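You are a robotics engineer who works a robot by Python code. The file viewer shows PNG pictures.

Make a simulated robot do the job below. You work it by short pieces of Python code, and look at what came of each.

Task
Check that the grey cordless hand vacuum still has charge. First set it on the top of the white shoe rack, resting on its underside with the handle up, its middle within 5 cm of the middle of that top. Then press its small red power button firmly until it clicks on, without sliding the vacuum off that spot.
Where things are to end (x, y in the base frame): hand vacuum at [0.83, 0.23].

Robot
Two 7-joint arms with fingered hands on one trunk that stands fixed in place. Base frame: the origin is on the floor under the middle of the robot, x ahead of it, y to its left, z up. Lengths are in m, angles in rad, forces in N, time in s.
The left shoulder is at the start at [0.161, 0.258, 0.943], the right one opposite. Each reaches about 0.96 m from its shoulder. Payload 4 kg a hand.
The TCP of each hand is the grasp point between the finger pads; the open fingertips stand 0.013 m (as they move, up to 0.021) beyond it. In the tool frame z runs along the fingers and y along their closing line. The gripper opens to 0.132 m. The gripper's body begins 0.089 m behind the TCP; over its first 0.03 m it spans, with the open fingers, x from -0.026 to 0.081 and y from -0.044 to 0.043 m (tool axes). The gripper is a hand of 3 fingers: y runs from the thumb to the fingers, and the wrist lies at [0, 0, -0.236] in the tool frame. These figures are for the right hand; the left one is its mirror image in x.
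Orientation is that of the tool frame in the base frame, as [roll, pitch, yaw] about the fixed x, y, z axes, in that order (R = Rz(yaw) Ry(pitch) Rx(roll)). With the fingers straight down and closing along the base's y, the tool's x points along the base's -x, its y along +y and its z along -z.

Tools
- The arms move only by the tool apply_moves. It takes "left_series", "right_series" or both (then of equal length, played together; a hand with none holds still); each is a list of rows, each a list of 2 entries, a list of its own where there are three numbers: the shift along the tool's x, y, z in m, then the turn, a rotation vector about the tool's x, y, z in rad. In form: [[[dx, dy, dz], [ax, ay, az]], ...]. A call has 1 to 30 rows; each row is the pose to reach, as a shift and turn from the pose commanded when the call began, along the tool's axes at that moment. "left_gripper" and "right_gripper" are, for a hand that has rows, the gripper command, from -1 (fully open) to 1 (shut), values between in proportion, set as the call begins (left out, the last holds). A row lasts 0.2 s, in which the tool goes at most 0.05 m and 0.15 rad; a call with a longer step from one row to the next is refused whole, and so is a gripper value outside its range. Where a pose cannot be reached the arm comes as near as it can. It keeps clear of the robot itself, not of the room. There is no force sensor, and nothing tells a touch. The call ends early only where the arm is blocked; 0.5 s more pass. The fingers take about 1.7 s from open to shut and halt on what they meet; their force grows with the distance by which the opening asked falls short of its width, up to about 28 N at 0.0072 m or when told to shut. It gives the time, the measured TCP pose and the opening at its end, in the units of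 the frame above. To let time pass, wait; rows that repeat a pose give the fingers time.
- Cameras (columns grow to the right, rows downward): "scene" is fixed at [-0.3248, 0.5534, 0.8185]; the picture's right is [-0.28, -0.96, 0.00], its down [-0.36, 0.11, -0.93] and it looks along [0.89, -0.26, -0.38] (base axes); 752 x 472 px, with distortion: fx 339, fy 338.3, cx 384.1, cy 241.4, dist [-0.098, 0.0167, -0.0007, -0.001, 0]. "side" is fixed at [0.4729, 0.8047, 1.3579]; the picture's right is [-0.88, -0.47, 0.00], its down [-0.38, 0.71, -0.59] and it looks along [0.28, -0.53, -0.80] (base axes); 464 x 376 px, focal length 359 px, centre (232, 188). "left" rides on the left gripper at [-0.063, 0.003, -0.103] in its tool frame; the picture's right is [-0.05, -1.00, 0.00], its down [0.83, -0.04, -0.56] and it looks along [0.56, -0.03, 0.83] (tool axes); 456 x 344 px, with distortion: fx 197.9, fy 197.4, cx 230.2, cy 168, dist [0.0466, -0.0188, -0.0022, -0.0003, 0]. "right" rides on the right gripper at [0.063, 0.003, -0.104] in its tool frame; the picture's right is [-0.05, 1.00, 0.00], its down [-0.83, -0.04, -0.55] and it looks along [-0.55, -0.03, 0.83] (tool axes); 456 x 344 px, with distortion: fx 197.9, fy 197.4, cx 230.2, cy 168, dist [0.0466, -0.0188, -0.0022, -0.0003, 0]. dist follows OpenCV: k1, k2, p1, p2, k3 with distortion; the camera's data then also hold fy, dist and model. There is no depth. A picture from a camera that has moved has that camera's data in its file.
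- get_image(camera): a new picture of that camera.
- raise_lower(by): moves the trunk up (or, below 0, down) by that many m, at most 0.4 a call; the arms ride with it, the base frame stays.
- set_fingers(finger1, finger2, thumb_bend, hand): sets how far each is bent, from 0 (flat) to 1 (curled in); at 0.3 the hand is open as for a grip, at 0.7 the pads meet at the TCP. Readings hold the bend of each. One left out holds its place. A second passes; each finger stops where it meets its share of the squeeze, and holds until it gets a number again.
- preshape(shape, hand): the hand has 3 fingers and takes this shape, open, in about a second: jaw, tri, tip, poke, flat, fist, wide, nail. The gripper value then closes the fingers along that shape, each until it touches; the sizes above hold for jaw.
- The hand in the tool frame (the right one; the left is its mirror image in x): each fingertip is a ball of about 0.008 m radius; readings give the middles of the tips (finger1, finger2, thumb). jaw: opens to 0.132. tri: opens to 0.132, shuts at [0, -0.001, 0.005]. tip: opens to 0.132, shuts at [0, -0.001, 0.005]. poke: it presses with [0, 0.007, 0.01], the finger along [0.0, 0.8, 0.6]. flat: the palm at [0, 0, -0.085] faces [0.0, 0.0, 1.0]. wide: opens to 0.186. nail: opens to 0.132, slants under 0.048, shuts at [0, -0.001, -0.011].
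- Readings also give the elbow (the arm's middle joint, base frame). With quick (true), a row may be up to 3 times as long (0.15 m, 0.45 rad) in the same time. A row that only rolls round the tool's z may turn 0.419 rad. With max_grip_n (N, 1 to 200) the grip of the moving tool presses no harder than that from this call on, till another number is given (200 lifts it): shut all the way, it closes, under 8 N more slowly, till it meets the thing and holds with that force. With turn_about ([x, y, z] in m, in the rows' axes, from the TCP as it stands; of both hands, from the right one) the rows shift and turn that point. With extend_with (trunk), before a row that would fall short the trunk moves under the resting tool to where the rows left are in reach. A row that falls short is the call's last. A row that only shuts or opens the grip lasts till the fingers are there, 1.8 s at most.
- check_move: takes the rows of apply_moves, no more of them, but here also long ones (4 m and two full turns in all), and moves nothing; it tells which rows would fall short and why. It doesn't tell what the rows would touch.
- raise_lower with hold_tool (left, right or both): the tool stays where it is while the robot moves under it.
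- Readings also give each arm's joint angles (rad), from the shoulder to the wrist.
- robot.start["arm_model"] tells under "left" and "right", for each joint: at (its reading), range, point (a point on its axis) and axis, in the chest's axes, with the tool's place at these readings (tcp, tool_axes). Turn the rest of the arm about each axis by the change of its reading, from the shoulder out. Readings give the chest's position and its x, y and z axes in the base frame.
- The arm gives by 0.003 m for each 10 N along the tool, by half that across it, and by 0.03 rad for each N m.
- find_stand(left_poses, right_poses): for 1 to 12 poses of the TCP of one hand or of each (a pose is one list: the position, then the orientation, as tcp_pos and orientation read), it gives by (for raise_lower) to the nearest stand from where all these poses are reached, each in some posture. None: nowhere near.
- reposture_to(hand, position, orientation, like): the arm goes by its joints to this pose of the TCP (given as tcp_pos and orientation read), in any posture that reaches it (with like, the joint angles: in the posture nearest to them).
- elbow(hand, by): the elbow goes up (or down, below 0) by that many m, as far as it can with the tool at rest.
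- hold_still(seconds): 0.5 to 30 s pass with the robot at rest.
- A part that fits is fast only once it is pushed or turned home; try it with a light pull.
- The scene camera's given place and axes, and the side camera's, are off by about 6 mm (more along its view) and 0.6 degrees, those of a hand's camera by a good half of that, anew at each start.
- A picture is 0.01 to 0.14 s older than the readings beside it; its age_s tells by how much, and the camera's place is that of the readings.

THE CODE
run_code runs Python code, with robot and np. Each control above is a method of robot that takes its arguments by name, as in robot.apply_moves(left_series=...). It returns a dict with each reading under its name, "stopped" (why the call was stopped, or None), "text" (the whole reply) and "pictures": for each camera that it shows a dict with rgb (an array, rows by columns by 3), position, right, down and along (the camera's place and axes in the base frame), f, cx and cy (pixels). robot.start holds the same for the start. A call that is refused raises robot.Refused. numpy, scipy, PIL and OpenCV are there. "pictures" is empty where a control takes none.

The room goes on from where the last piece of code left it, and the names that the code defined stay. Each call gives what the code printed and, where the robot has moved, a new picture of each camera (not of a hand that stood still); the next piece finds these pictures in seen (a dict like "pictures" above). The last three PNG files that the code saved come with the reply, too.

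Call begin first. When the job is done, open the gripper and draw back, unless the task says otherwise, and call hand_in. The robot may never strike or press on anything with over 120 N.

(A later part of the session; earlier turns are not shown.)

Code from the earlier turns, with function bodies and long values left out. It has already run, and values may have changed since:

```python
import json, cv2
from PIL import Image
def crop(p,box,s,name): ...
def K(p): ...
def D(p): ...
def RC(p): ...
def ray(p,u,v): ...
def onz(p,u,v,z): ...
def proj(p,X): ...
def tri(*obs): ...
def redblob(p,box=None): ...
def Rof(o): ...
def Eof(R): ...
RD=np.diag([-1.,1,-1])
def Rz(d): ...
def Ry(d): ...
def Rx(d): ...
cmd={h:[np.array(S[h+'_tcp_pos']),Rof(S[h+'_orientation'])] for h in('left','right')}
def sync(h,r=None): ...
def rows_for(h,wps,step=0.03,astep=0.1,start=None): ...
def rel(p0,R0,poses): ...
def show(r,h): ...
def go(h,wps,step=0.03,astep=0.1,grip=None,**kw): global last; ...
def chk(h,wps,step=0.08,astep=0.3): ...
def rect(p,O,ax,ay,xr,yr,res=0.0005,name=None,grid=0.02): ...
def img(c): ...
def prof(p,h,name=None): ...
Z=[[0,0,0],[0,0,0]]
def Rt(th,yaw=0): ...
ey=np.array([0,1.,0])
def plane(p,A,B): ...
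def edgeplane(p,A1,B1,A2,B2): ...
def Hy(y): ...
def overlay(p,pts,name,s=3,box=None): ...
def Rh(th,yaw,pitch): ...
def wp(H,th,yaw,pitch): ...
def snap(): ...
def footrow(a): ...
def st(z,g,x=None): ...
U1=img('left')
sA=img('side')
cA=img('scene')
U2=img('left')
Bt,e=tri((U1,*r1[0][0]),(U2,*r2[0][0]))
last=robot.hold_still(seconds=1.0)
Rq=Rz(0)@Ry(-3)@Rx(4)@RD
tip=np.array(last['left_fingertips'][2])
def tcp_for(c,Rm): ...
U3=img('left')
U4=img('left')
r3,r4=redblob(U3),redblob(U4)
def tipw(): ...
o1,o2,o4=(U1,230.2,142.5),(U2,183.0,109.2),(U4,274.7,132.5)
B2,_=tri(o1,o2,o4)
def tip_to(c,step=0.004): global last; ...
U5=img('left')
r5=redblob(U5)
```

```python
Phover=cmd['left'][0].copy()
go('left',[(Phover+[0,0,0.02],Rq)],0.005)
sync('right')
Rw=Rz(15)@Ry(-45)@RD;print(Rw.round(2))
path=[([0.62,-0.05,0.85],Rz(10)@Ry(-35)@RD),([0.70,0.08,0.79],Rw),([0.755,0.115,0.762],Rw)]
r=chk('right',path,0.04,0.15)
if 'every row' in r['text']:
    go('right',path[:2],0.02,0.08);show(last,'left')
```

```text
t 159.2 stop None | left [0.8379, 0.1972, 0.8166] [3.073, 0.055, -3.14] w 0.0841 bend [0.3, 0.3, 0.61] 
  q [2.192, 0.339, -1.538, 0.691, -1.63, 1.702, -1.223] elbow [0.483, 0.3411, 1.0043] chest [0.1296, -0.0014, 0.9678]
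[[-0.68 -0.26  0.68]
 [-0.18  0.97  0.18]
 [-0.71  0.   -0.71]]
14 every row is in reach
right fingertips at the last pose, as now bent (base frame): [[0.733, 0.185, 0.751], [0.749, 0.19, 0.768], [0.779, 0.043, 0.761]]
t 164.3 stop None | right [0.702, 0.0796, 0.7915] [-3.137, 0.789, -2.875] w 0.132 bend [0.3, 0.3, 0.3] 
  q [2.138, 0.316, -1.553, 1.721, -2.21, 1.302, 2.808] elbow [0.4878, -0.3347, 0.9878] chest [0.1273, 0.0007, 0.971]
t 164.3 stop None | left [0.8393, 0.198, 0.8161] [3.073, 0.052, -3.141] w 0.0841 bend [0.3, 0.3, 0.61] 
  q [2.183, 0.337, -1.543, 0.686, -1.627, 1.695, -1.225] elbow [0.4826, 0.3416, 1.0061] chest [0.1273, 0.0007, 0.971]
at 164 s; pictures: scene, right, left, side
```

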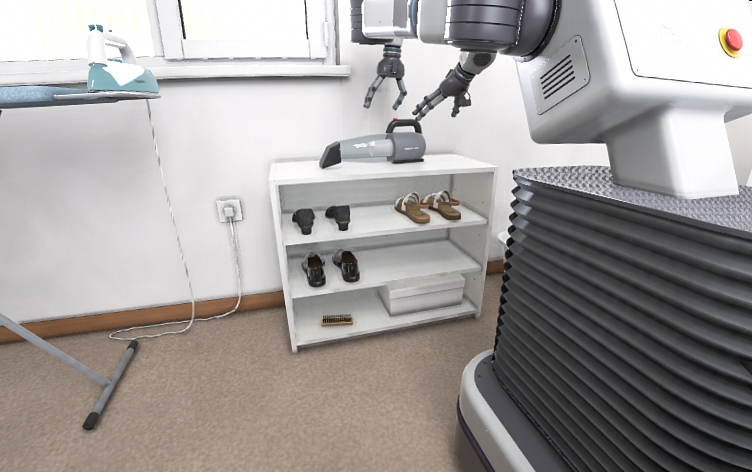

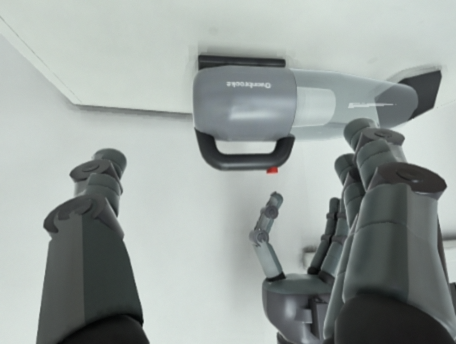

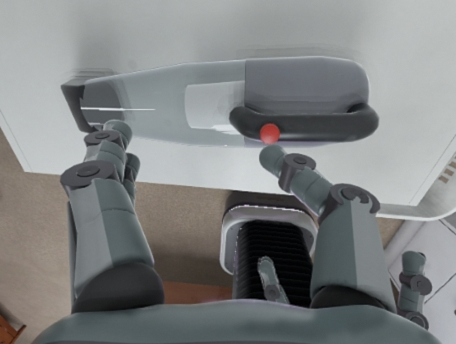

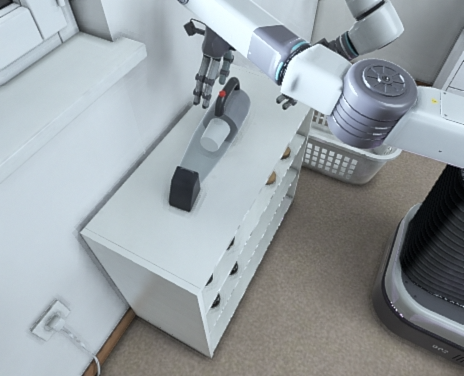

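```python
go('right',[([0.76,0.12,0.758],Rw)],0.012,0.08)
Q0=img('right');print(redblob(Q0))
go('left',[(Phover+[-0.0005,0,-0.003],Rq)],0.004);print(tipw(),last['left_fingertips'][2])
Q1=img('right')
bq=redblob(Q0)[0][0]
print(tri(o1,o4,(Q0,*bq)))
def prof2(p,name=None): return rect(p,[0.839,0,0],-ey,[0,0,1],(-0.21,-0.13),(0.74,0.82),0.000125,name,0.005)
Image.fromarray(np.hstack([prof2(Q0),prof2(Q1)])).save('a.png')
crop(img('side'),(195,65,250,120),14,'b.png')
```

```text
t 166.6 stop None | right [0.7602, 0.1202, 0.7587] [-3.139, 0.791, -2.877] w 0.132 bend [0.3, 0.3, 0.3] 
  q [2.086, 0.168, -1.576, 1.435, -2.238, 1.187, 2.716] elbow [0.4988, -0.2847, 0.9701] chest [0.1299, 0.0009, 0.9689]
[(array([262.9, 189.4]), np.int32(80))]
t 168.8 stop None | left [0.8374, 0.1988, 0.7923] [3.073, 0.052, -3.141] w 0.0841 bend [0.3, 0.3, 0.61] 
  q [2.159, 0.354, -1.545, 0.723, -1.632, 1.669, -1.206] elbow [0.4826, 0.3461, 0.9933] chest [0.1299, 0.0009, 0.9689]
[0.83739762 0.17371332 0.78685956] [0.0003, -0.0254, 0.0037]
(array([0.8394, 0.1712, 0.7697]), [0.0015, 0.0019, 0.0006])
at 169 s; pictures: scene, right, left, side, a.png, b.png
```

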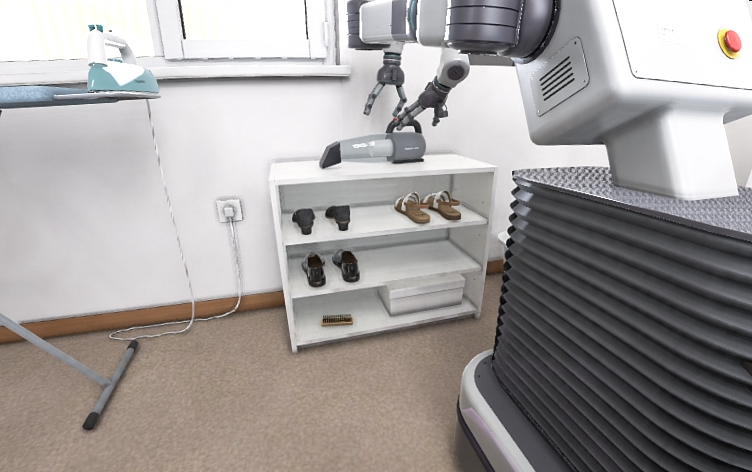

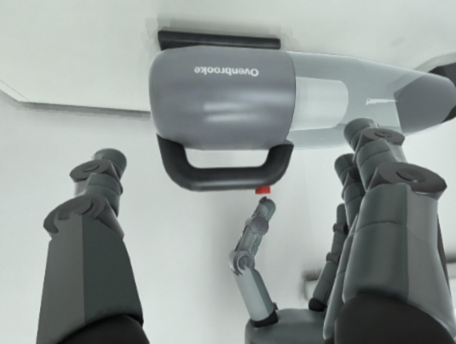

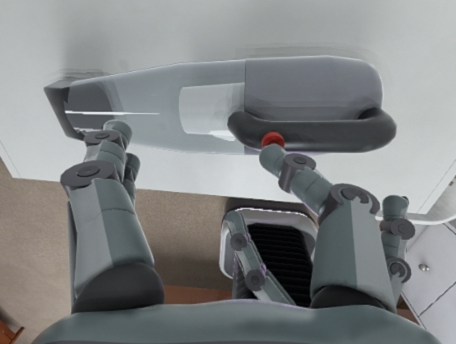

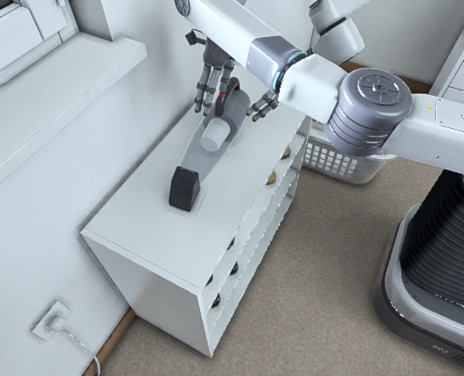

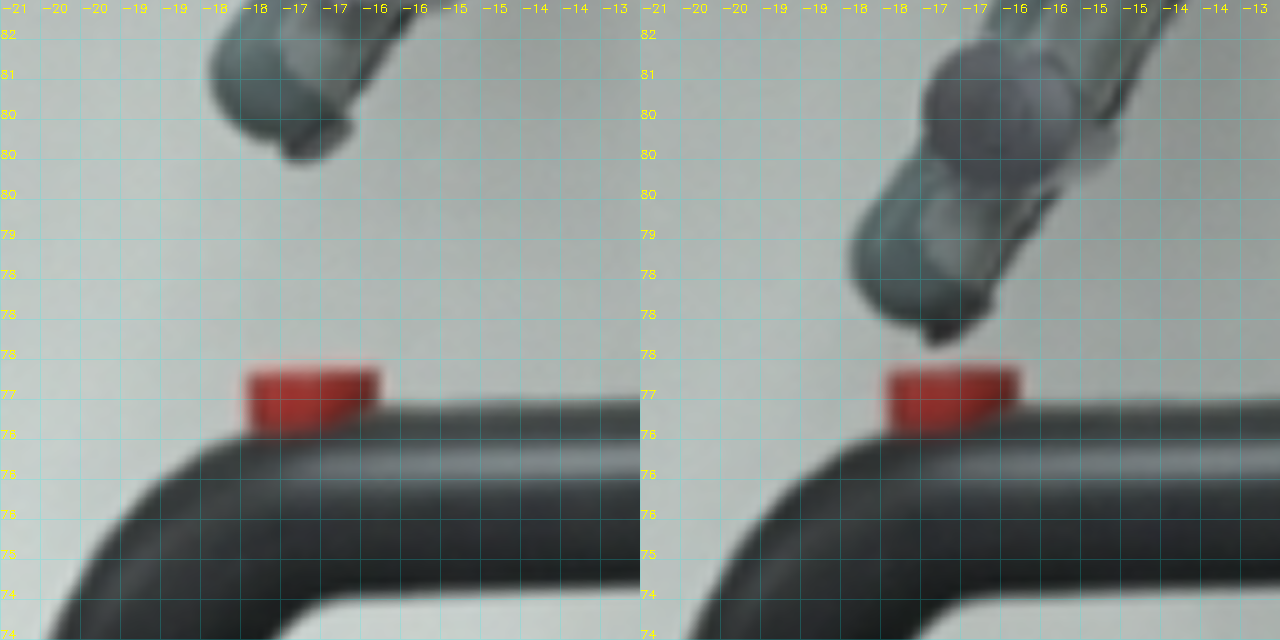

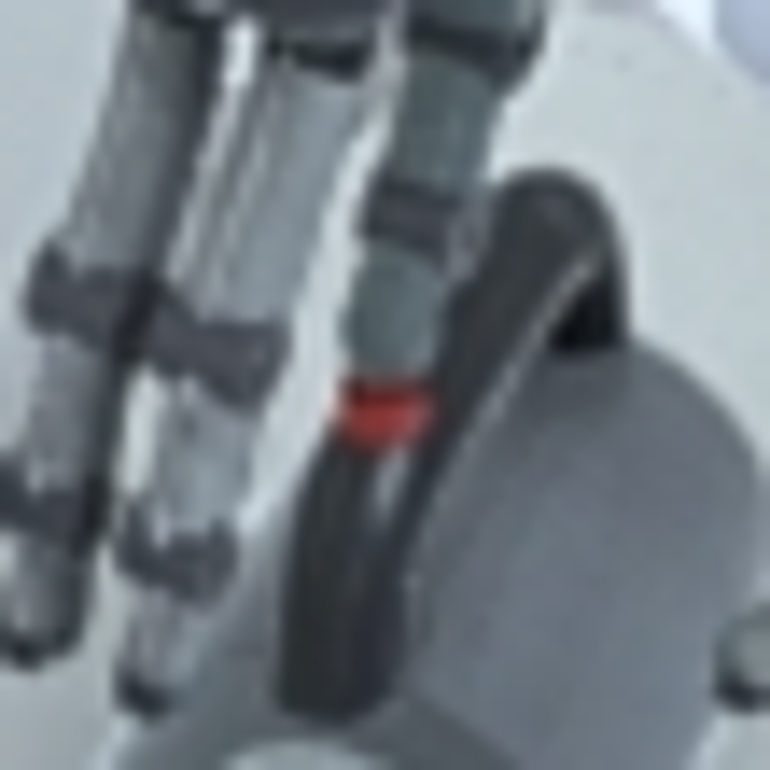

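```python
Pp=cmd['left'][0]+np.array([0.0015,-0.004,0])
go('left',[(Pp,Rq)],0.002);print(tipw())
def meas(p):
    xs=np.arange(0.1775,0.1650,-0.00025);zs=np.arange(0.780,0.755,-0.000125)
    W=np.array([[0.839,y,z] for z in zs for y in xs]);uv=proj(p,W).reshape(len(zs),len(xs),2).astype(np.float32)
    im=cv2.remap(p['rgb'],uv[...,0],uv[...,1],cv2.INTER_CUBIC).astype(float)
    red=(im[...,0]-(im[...,1]+im[...,2])/2).mean(1);i=np.argmax(red>0.5*red.max())
    return round(zs[i]*1000,1),round(red.max())
tiles=[];off0=None
def step(dz):
    global off0
    p=Pp+np.array([0,0,-dz]); 
    global last
    rows=rel(*cmd['left'],rows_for('left',[(p,Rq)],0.002))
    last=robot.apply_moves(left_series=rows);cmd['left']=[p,Rq]
    q=img('right');err=np.array(last['left_tcp_pos'])-p
    print('dz',round(dz*1000),'stop',last['stopped'],'err mm',(err*1000).round(1),'ori',last['left_orientation'],'thumb',last['left_fingertips'][2],'button top',meas(q))
    t=rect(q,[0.839,0,0],-ey,[0,0,1],(-0.20,-0.145),(0.745,0.80),0.00014,None,0.005);cv2.putText(t,'%d'%round(dz*1000),(150,50),0,1,(255,0,0),2);tiles.append(t)
    return err
def sheet(name='a.png'):
    t=tiles[-6:]
    while len(t)%3:t=t+[np.zeros_like(t[0])]
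    Image.fromarray(np.vstack([np.hstack(t[i:i+3]) for i in range(0,len(t),3)])).save(name)
print(meas(Q0))
for dz in(0.002,0.004,0.006,0.008,0.010):
    e=step(dz)
    if last['stopped']:break
sheet()
```

```text
t 169.7 stop None | left [0.8387, 0.1931, 0.7934] [3.073, 0.052, -3.141] w 0.0841 bend [0.3, 0.3, 0.61] 
  q [2.161, 0.34, -1.545, 0.707, -1.632, 1.669, -1.208] elbow [0.4829, 0.3406, 0.9915] chest [0.1299, 0.0009, 0.9689]
[0.83869762 0.16801332 0.78795956]
(np.float64(773.7), 95)
dz 2 stop None err mm [ 0.3  0.1 -1.2] ori [3.072, 0.055, -3.138] thumb [0.0003, -0.0254, 0.0037] button top (np.float64(773.6), 91)
dz 4 stop None err mm [ 0.8  0.7 -0.3] ori [3.076, 0.055, -3.14] thumb [0.0004, -0.0242, 0.0039] button top (np.float64(773.6), 94)
dz 6 stop None err mm [0.7 0.5 1.3] ori [3.076, 0.055, -3.14] thumb [0.0004, -0.0242, 0.0029] button top (np.float64(772.6), 91)
dz 8 stop None err mm [-0.5  0.1  0.3] ori [3.073, 0.052, -3.14] thumb [-0.0005, -0.0182, -0.0014] button top (np.float64(773.9), 98)
dz 10 stop None err mm [0.3 0.3 4.1] ori [3.078, 0.055, -3.141] thumb [0.0007, -0.0234, 0.0037] button top (np.float64(771.9), 86)
at 173 s; pictures: scene, left, side, a.png
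```

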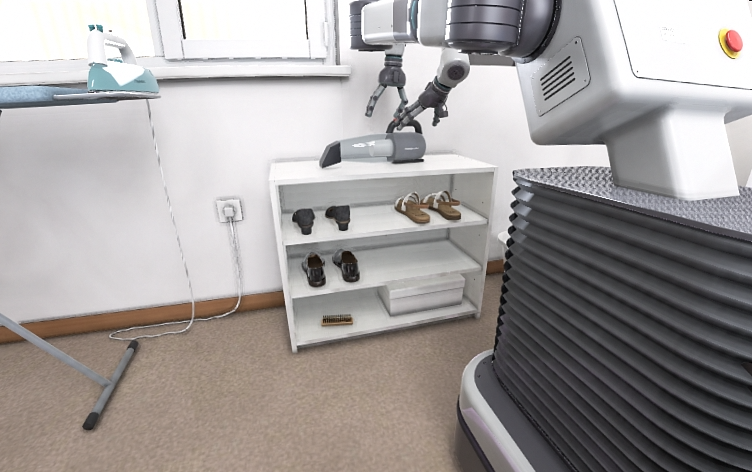

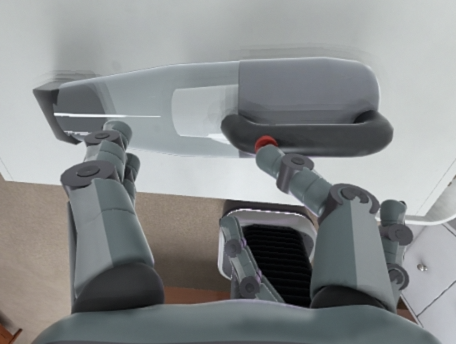

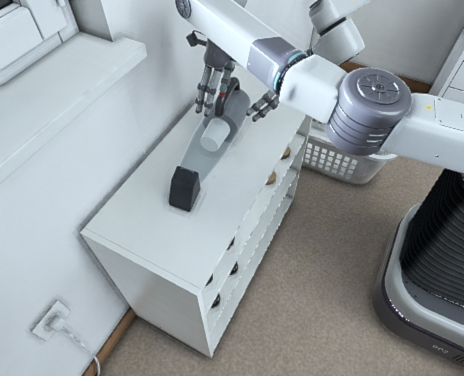

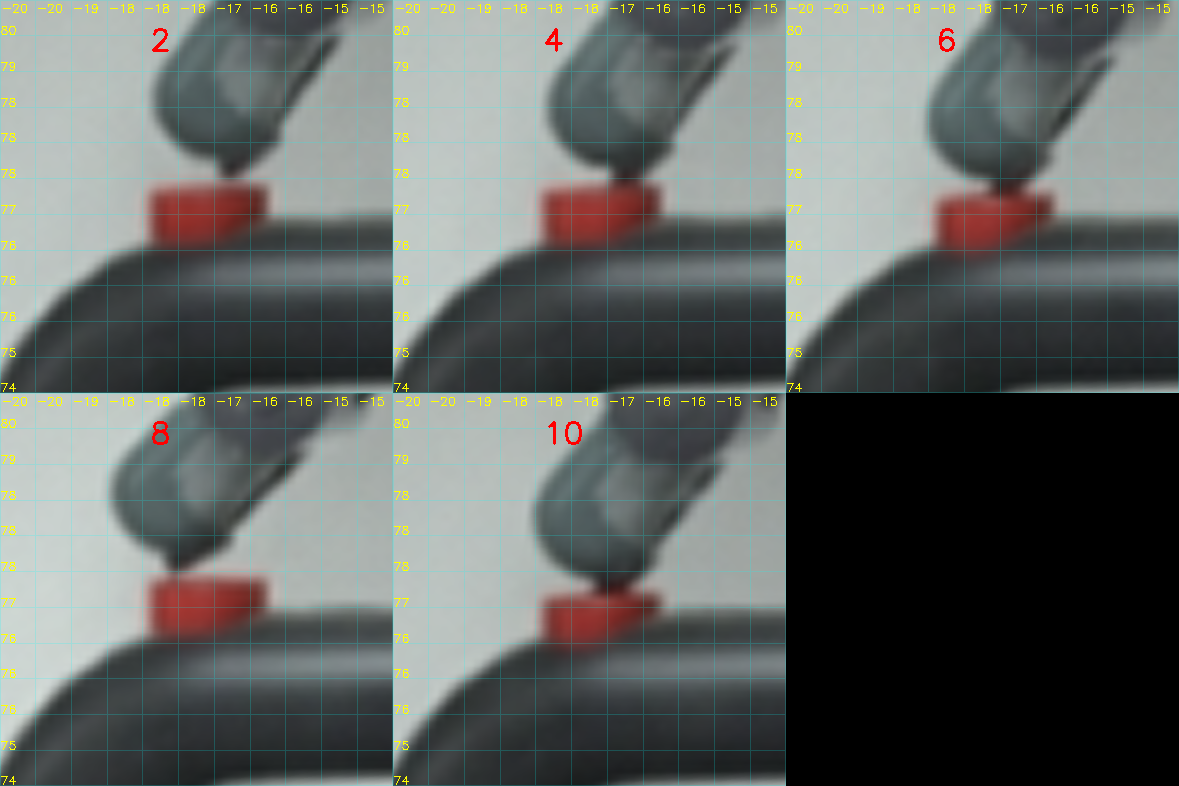

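```python
tiles=[]
for dz in(0.012,0.014,0.016):
    e=step(dz)
    if last['stopped'] or e[2]>0.012:break
sheet()
crop(img('right'),(130,0,456,260),3,'b.png')
```

```text
dz 12 stop None err mm [0.9 0.1 1.6] ori [3.077, 0.054, -3.14] thumb [-0.0003, -0.0194, 0.0009] button top (np.float64(772.5), 87)
dz 14 stop None err mm [1.1 2.2 4.3] ori [3.083, 0.051, -3.139] thumb [-0.0001, -0.0242, 0.0011] button top (np.float64(772.2), 93)
dz 16 stop None err mm [ 2.2 -1.1  4. ] ori [3.079, 0.054, 3.141] thumb [-0.0002, -0.0223, -0.0024] button top (np.float64(772.6), 92)
at 175 s; pictures: scene, left, side, a.png, b.png
```

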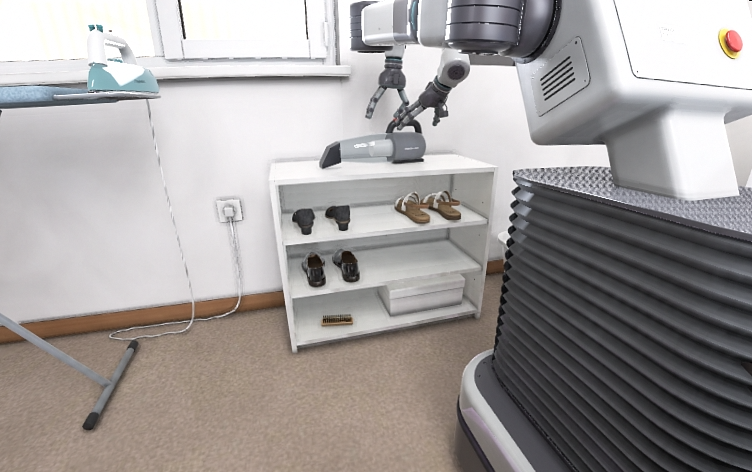

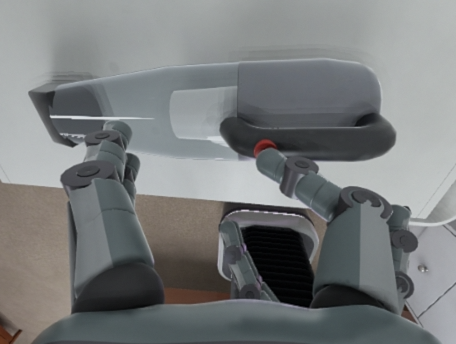

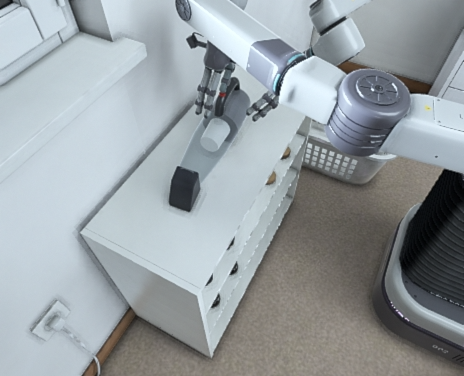

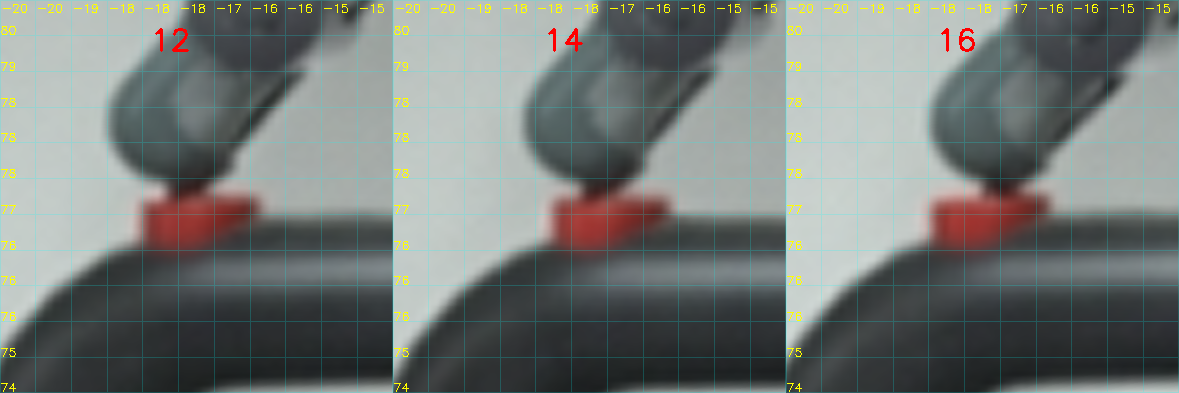

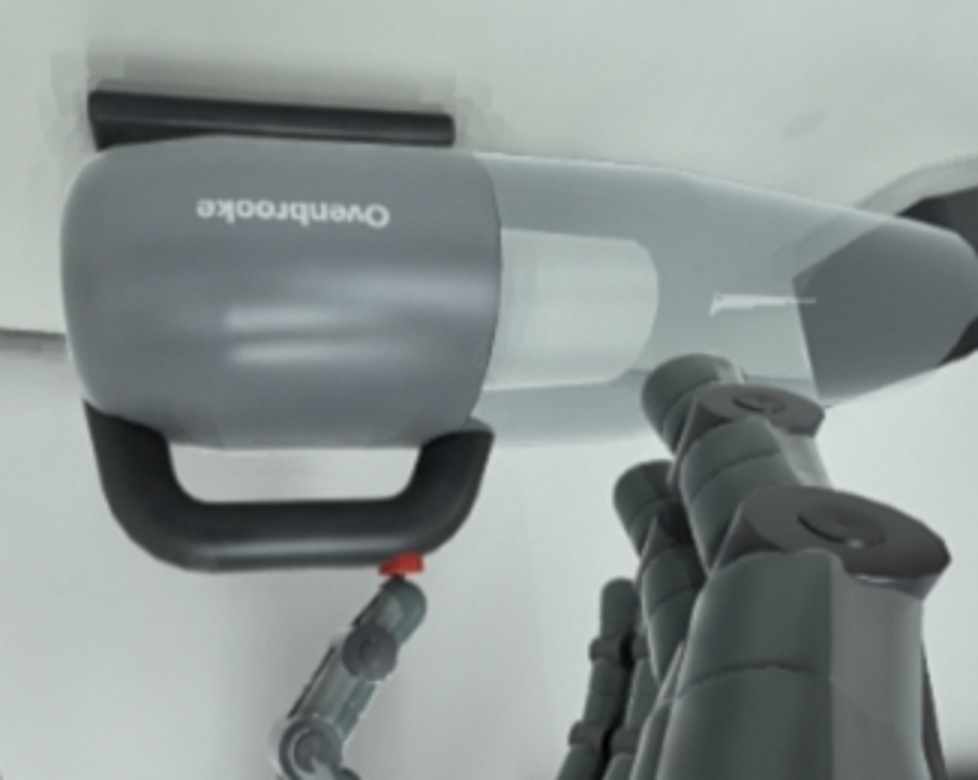

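```python
tiles=[]
step(0.0)
go('left',[(Pp+[0,0,0.06],Rq)],0.01)
q=img('right');print(meas(q))
last=robot.preshape(shape='flat',hand='left')
last=robot.hold_still(seconds=1.0);print(last['left_fingertips'],last['left_bend'])
q2=img('right')
Image.fromarray(np.hstack([prof2(Q0),prof2(q)])).save('a.png')
rect(q2,[0.839,0,0],-ey,[0,0,1],(-0.30,-0.10),(0.74,0.96),0.00025,'b.png',0.01);
```

```text
dz 0 stop None err mm [ 0.6  1.4 -0.8] ori [3.074, 0.053, -3.14] thumb [0.0, -0.0205, -0.0015] button top (np.float64(775.2), 97)
t 178.8 stop None | left [0.8402, 0.195, 0.8549] [3.074, 0.052, -3.139] w 0.0803 bend [0.3, 0.3, 0.57] 
  q [2.243, 0.286, -1.529, 0.6, -1.625, 1.752, -1.264] elbow [0.4852, 0.3253, 1.0213] chest [0.13, -0.0002, 0.9689]
(np.float64(775.0), 91)
[[-0.0121, 0.0246, 0.0166], [0.0122, 0.0252, 0.0167], [-0.0004, 0.0225, 0.0008]] [0.55, 0.55, 0.16]
at 181 s; pictures: scene, left, side, a.png, b.png
```

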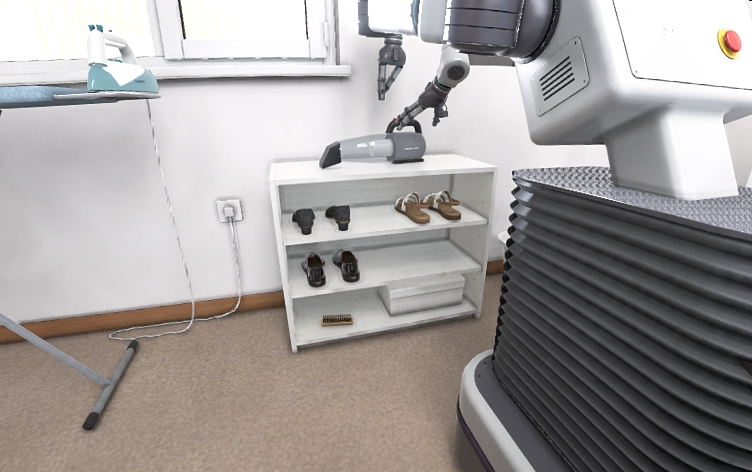

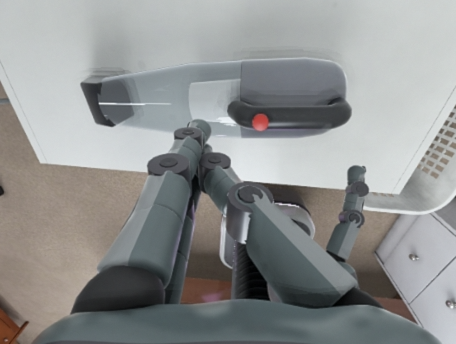

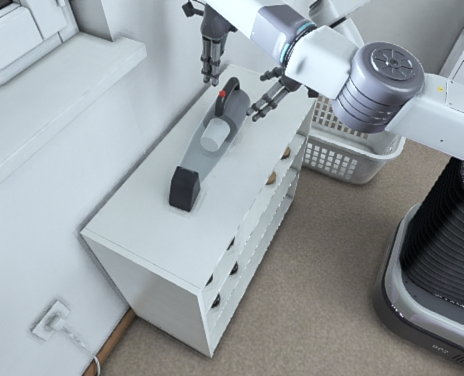

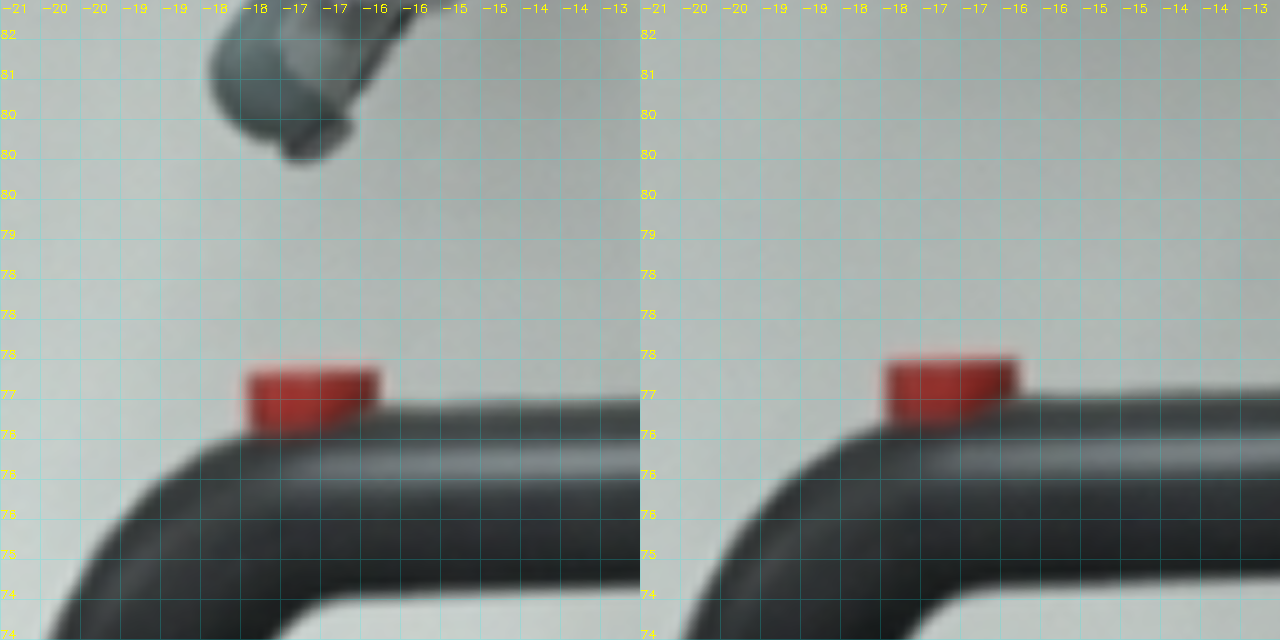

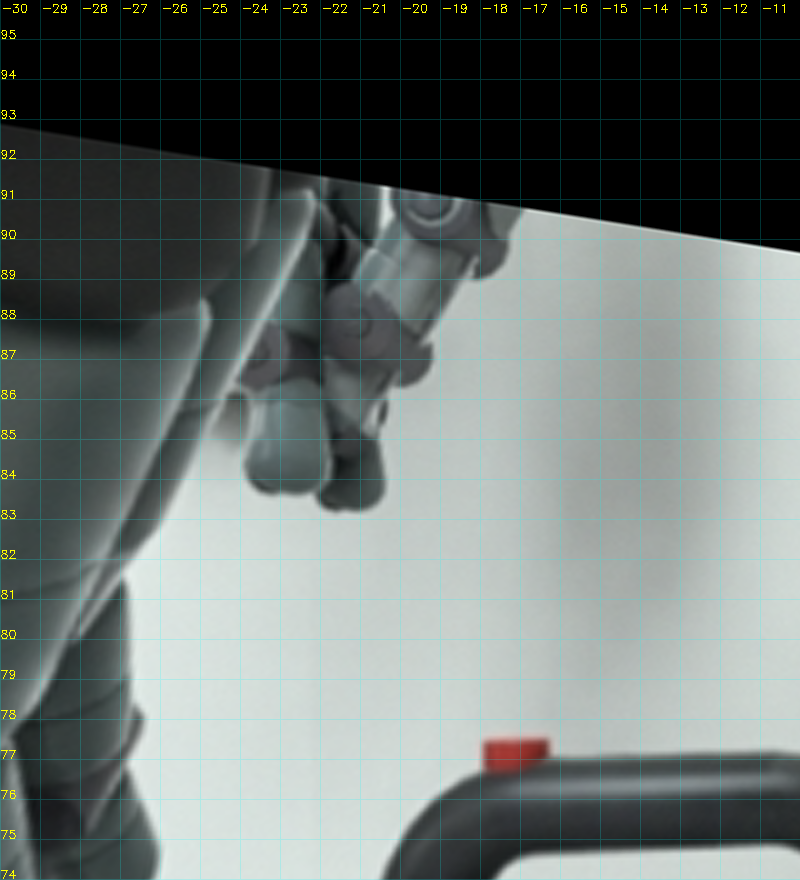

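```python
Rq=Ry(-2)@Rx(6)@RD
f2=np.array(last['left_fingertips'][1])
def tipw(i=1): return np.array(last['left_tcp_pos'])+Rof(last['left_orientation'])@np.array(last['left_fingertips'][i])
tgt=np.array([0.839,0.170,0.0])
chk('left',[(tgt+[0,0,0.83]-Rq@f2,Rq),(tgt+[0,0,0.76]-Rq@f2,Rq)],0.02,0.1)
go('left',[(tgt+[0,0,0.83]-Rq@f2,Rq),(tgt+[0,0,0.792]-Rq@f2,Rq)],0.008,0.04)
print(tipw(),last['left_fingertips'])
q=img('right')
rect(q,[0.839,0,0],-ey,[0,0,1],(-0.24,-0.10),(0.74,0.91),0.0002,'a.png',0.01)
crop(img('side'),(195,65,250,120),14,'b.png')
l=img('left');overlay(l,[(tipw(),0.008),(np.array([0.8394,0.171,0.772]),0.008)],'c.png',6,(140,80,280,220))
```

```text
7 every row is in reach
left fingertips at the last pose, as now bent (base frame): [[0.865, 0.171, 0.761], [0.841, 0.171, 0.76], [0.852, 0.167, 0.775]]
t 183.5 stop None | left [0.8535, 0.1422, 0.8061] [3.042, 0.036, 3.14] w 0.0 bend [0.55, 0.55, 0.16] 
  q [2.182, 0.11, -1.555, 0.419, -1.651, 1.703, -1.271] elbow [0.4945, 0.2638, 1.0014] chest [0.1302, -0.0004, 0.9689]
[0.84185841 0.16895415 0.79155838] [[-0.0121, 0.0246, 0.0166], [0.0122, 0.0252, 0.0167], [0.0003, 0.023, 0.001]]
at 184 s; pictures: scene, left, side, a.png, b.png, c.png
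```

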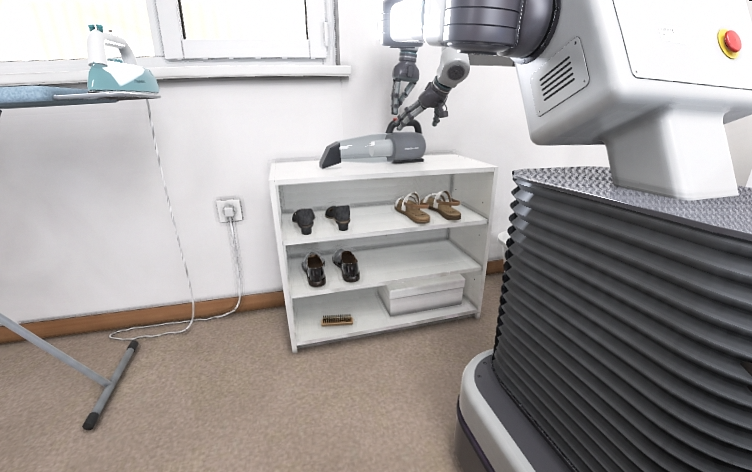

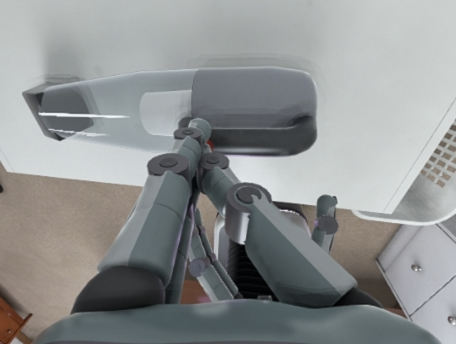

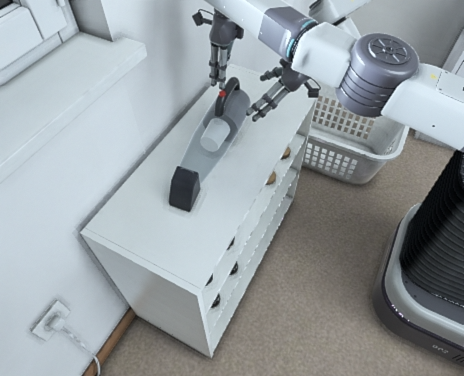

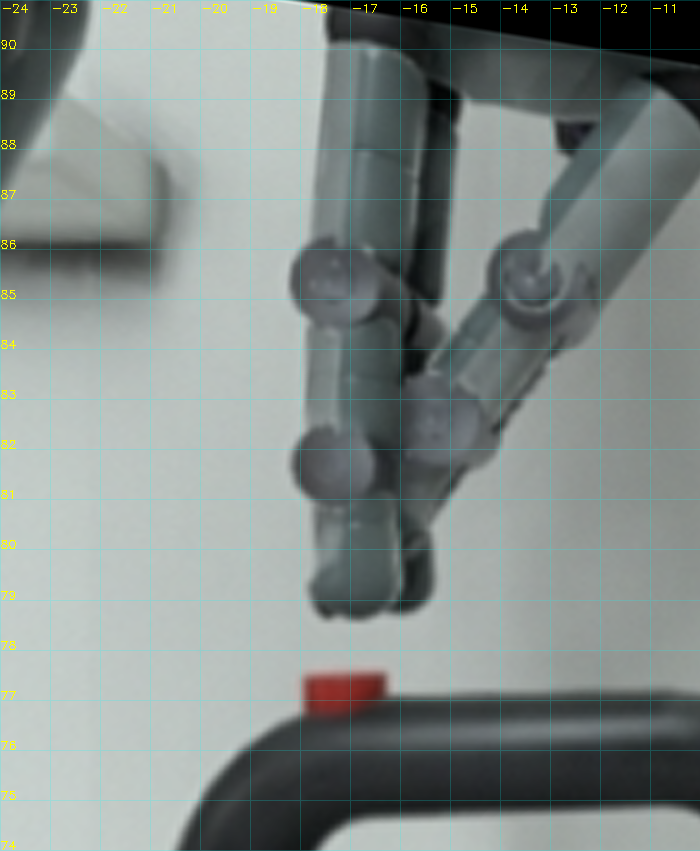

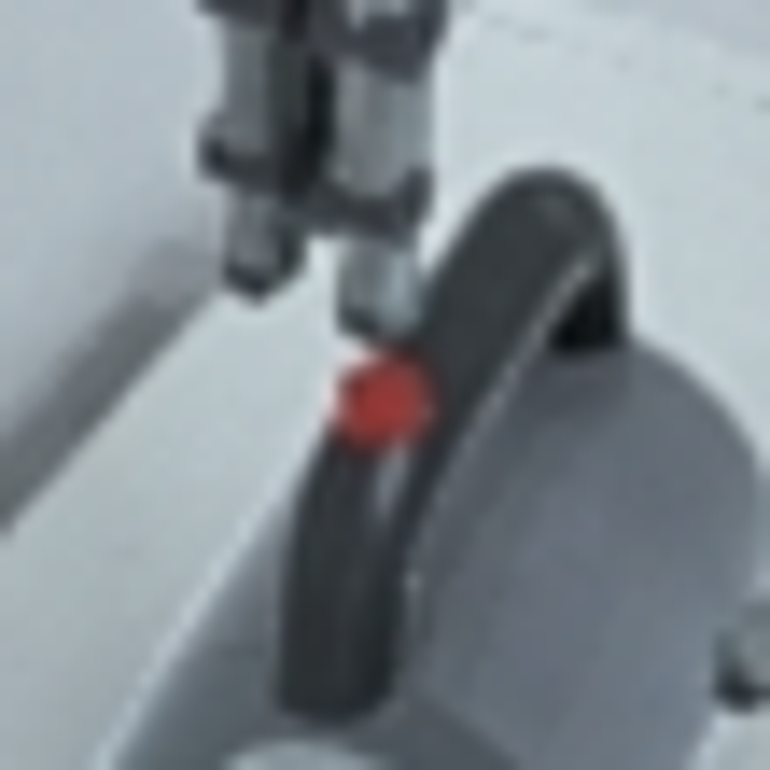

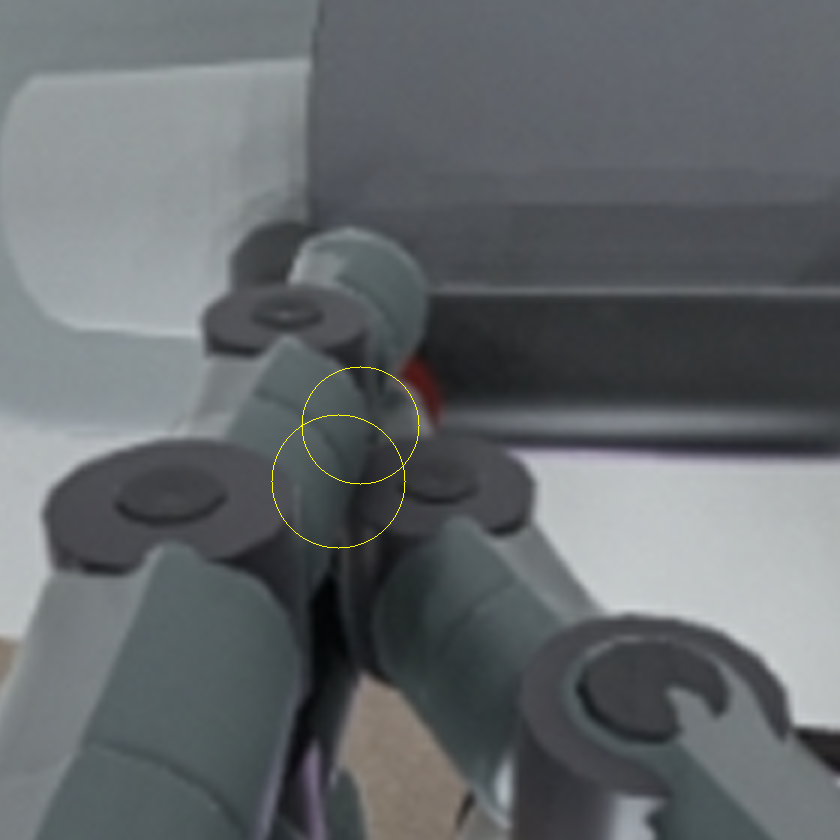

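```python
def meas(p):
    zs=np.arange(0.782,0.755,-0.000125)
    def col(y0,y1):
        xs=np.arange(y0,y1,-0.00025);W=np.array([[0.839,y,z] for z in zs for y in xs]);uv=proj(p,W).reshape(len(zs),len(xs),2).astype(np.float32)
        return cv2.remap(p['rgb'],uv[...,0],uv[...,1],cv2.INTER_CUBIC).astype(float)
    im=col(0.1775,0.165);red=(im[...,0]-(im[...,1]+im[...,2])/2).mean(1);i=np.argmax(red>0.5*red.max())
    g=col(0.148,0.135).mean((1,2));j=np.argmax(g<(g[:10].mean()+g.min())/2)
    return 'proud %.1f mm (handle %.1f) red %d'%((zs[i]-zs[j])*1000,zs[j]*1000,red.max())
print(meas(Q0),'|',meas(img('right')))
Pp=cmd['left'][0]+np.array([-0.002,0.0005,-0.008])
go('left',[(Pp,Rq)],0.003);print(tipw())
tiles=[]
def step(dz):
    global last
    p=Pp+np.array([0,0,-dz])
    rows=rel(*cmd['left'],rows_for('left',[(p,Rq)],0.002))
    last=robot.apply_moves(left_series=rows);cmd['left']=[p,Rq]
    q=img('right');err=np.array(last['left_tcp_pos'])-p
    print('dz',round(dz*1000),'stop',last['stopped'],'err mm',(err*1000).round(1),'ori',last['left_orientation'],'f2',last['left_fingertips'][1],meas(q))
    t=rect(q,[0.839,0,0],-ey,[0,0,1],(-0.20,-0.145),(0.745,0.80),0.00014,None,0.005);cv2.putText(t,'%d'%round(dz*1000),(20,50),0,1,(255,0,0),2);tiles.append(t)
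    return err
for dz in(0.002,0.005,0.008,0.011):
    e=step(dz)
    if last['stopped']:break
sheet()
```

```text
proud 4.5 mm (handle 769.2) red 95 | proud 4.1 mm (handle 771.0) red 104
t 184.5 stop None | left [0.8507, 0.143, 0.7969] [3.043, 0.036, 3.14] w 0.0 bend [0.55, 0.55, 0.16] 
  q [2.171, 0.133, -1.557, 0.461, -1.651, 1.693, -1.251] elbow [0.4936, 0.2716, 0.9992] chest [0.1301, -0.0004, 0.9689]
[0.83905935 0.16974003 0.78233167]
dz 2 stop None err mm [ 1.3  0.1 -1. ] ori [3.043, 0.036, 3.14] f2 [0.0122, 0.0252, 0.0167] proud 4.3 mm (handle 770.9) red 95
dz 5 stop None err mm [ 2.   0.7 -0.8] ori [3.042, 0.036, 3.14] f2 [0.0122, 0.0252, 0.0167] proud 3.3 mm (handle 770.7) red 92
dz 8 stop None err mm [ 1.4 -0.3  3.7] ori [3.037, 0.034, -3.14] f2 [0.0122, 0.0252, 0.0167] proud 2.8 mm (handle 770.9) red 80
dz 11 stop None err mm [2.5 0.5 5.5] ori [3.033, 0.033, 3.138] f2 [0.0123, 0.022, 0.016] proud 2.9 mm (handle 770.2) red 91
at 187 s; pictures: scene, left, side, a.png
```

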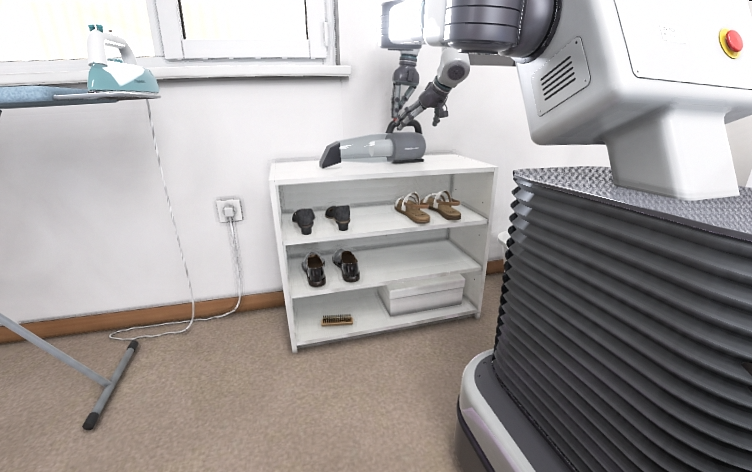

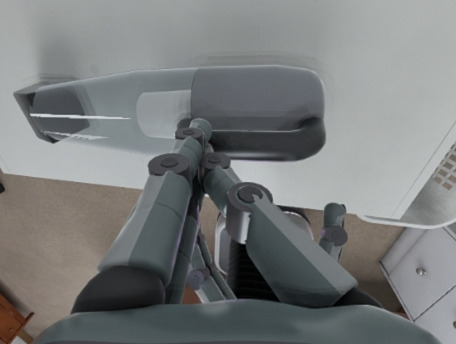

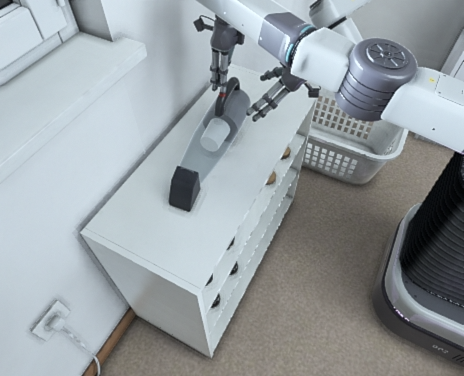

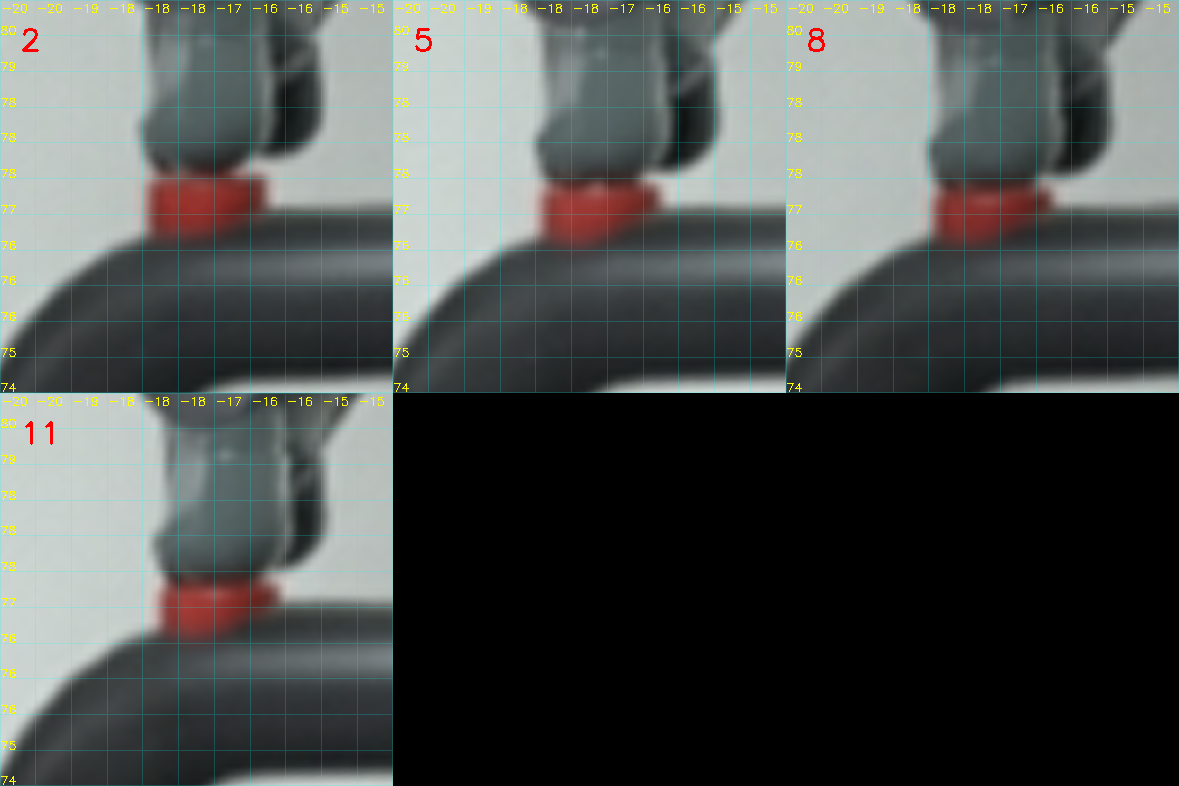

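```python
for dz in(0.0135,0.016):
    e=step(dz)
    if last['stopped'] or e[2]>0.011:break
sheet()
```

```text
dz 14 stop None err mm [2.  3.4 7.1] ori [3.024, 0.033, 3.139] f2 [0.0119, 0.0198, 0.016] proud 3.0 mm (handle 770.1) red 83
dz 16 stop None err mm [ 1.1  3.7 11.1] ori [3.022, 0.033, 3.139] f2 [0.0114, 0.0149, 0.015] proud 2.6 mm (handle 770.1) red 83
at 189 s; pictures: scene, left, side, a.png
```

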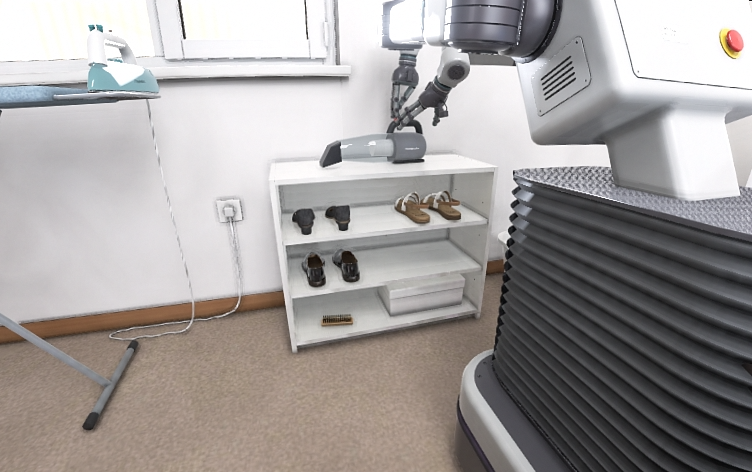

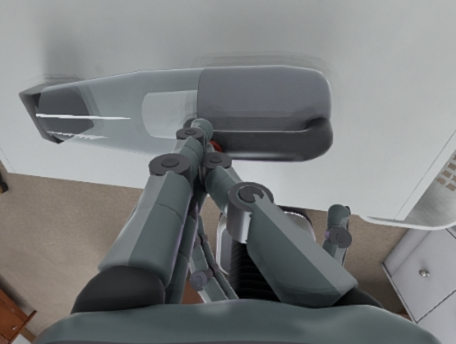

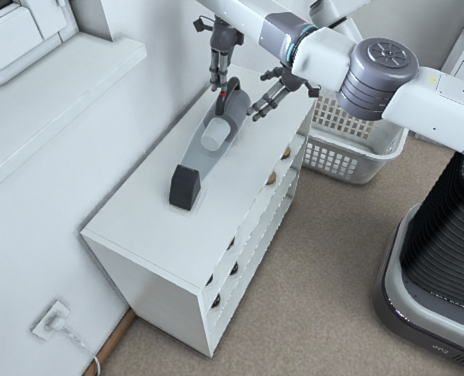

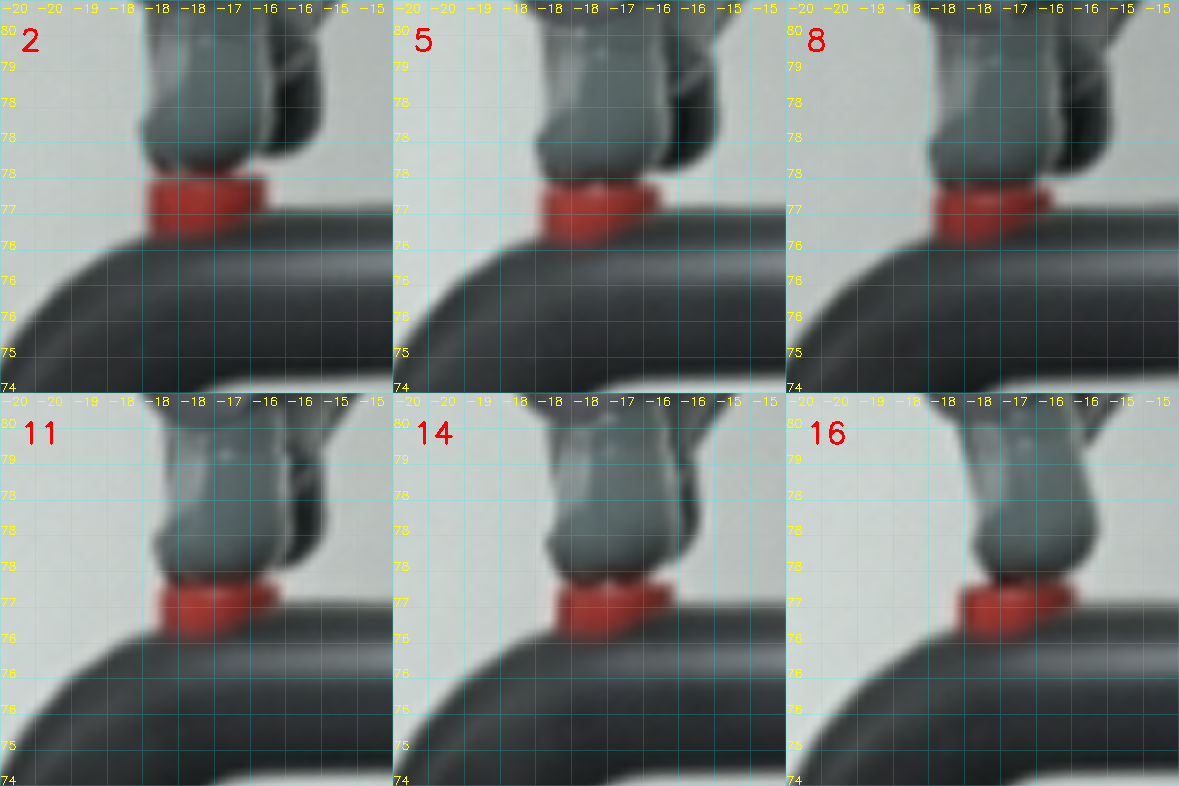

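```python
go('left',[(Pp+[0,0,0.002],Rq)],0.004)
go('left',[(Pp+[0,0,0.07],Rq)],0.012)
last=robot.preshape(shape='jaw',hand='left')
q=img('right');print(meas(q),meas(Q0))
Image.fromarray(np.vstack([cv2.resize(np.ascontiguousarray(i['rgb'][10:215,130:456][::-1,::-1]),None,fx=3,fy=3,interpolation=cv2.INTER_CUBIC) for i in(Q0,q)])).save('a.png')
Rq0=Ry(-3)@Rx(4)@RD
go('left',[([0.838,0.2025,0.85],Rq0),([0.838,0.2025,0.825],Rq0)],0.012,0.05,grip=-1)
l=img('left')
Image.fromarray(np.vstack([cv2.resize(i['rgb'][40:170,50:400],None,fx=3.3,fy=3.3,interpolation=cv2.INTER_CUBIC) for i in(U4,l)])).save('b.png')
s=img('side')
Image.fromarray(np.hstack([cv2.resize(i['rgb'][70:220,155:265],None,fx=5,fy=5,interpolation=cv2.INTER_CUBIC) for i in(sA,s)])).save('c.png')
```

```text
t 191.3 stop None | left [0.8495, 0.144, 0.7991] [3.042, 0.033, 3.141] w 0.0 bend [0.56, 0.65, 0.16] 
  q [2.173, 0.14, -1.555, 0.473, -1.651, 1.696, -1.244] elbow [0.4952, 0.273, 0.9977] chest [0.1287, 0.0001, 0.9679]
t 193.8 stop None | left [0.8507, 0.1423, 0.8663] [3.042, 0.033, 3.141] w 0.0 bend [0.55, 0.65, 0.16] 
  q [2.269, 0.044, -1.548, 0.286, -1.648, 1.782, -1.342] elbow [0.4895, 0.2414, 1.0315] chest [0.1287, 0.0, 0.9679]
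proud 4.0 mm (handle 770.1) red 94 proud 4.5 mm (handle 769.2) red 95
t 197.6 stop None | left [0.8406, 0.2043, 0.8248] [3.072, 0.05, -3.141] w 0.1321 bend [0.3, 0.3, 0.29] 
  q [2.199, 0.335, -1.534, 0.672, -1.634, 1.712, -1.243] elbow [0.4828, 0.3405, 1.0077] chest [0.1287, 0.0003, 0.9679]
at 198 s; pictures: scene, left, side, a.png, b.png, c.png
```

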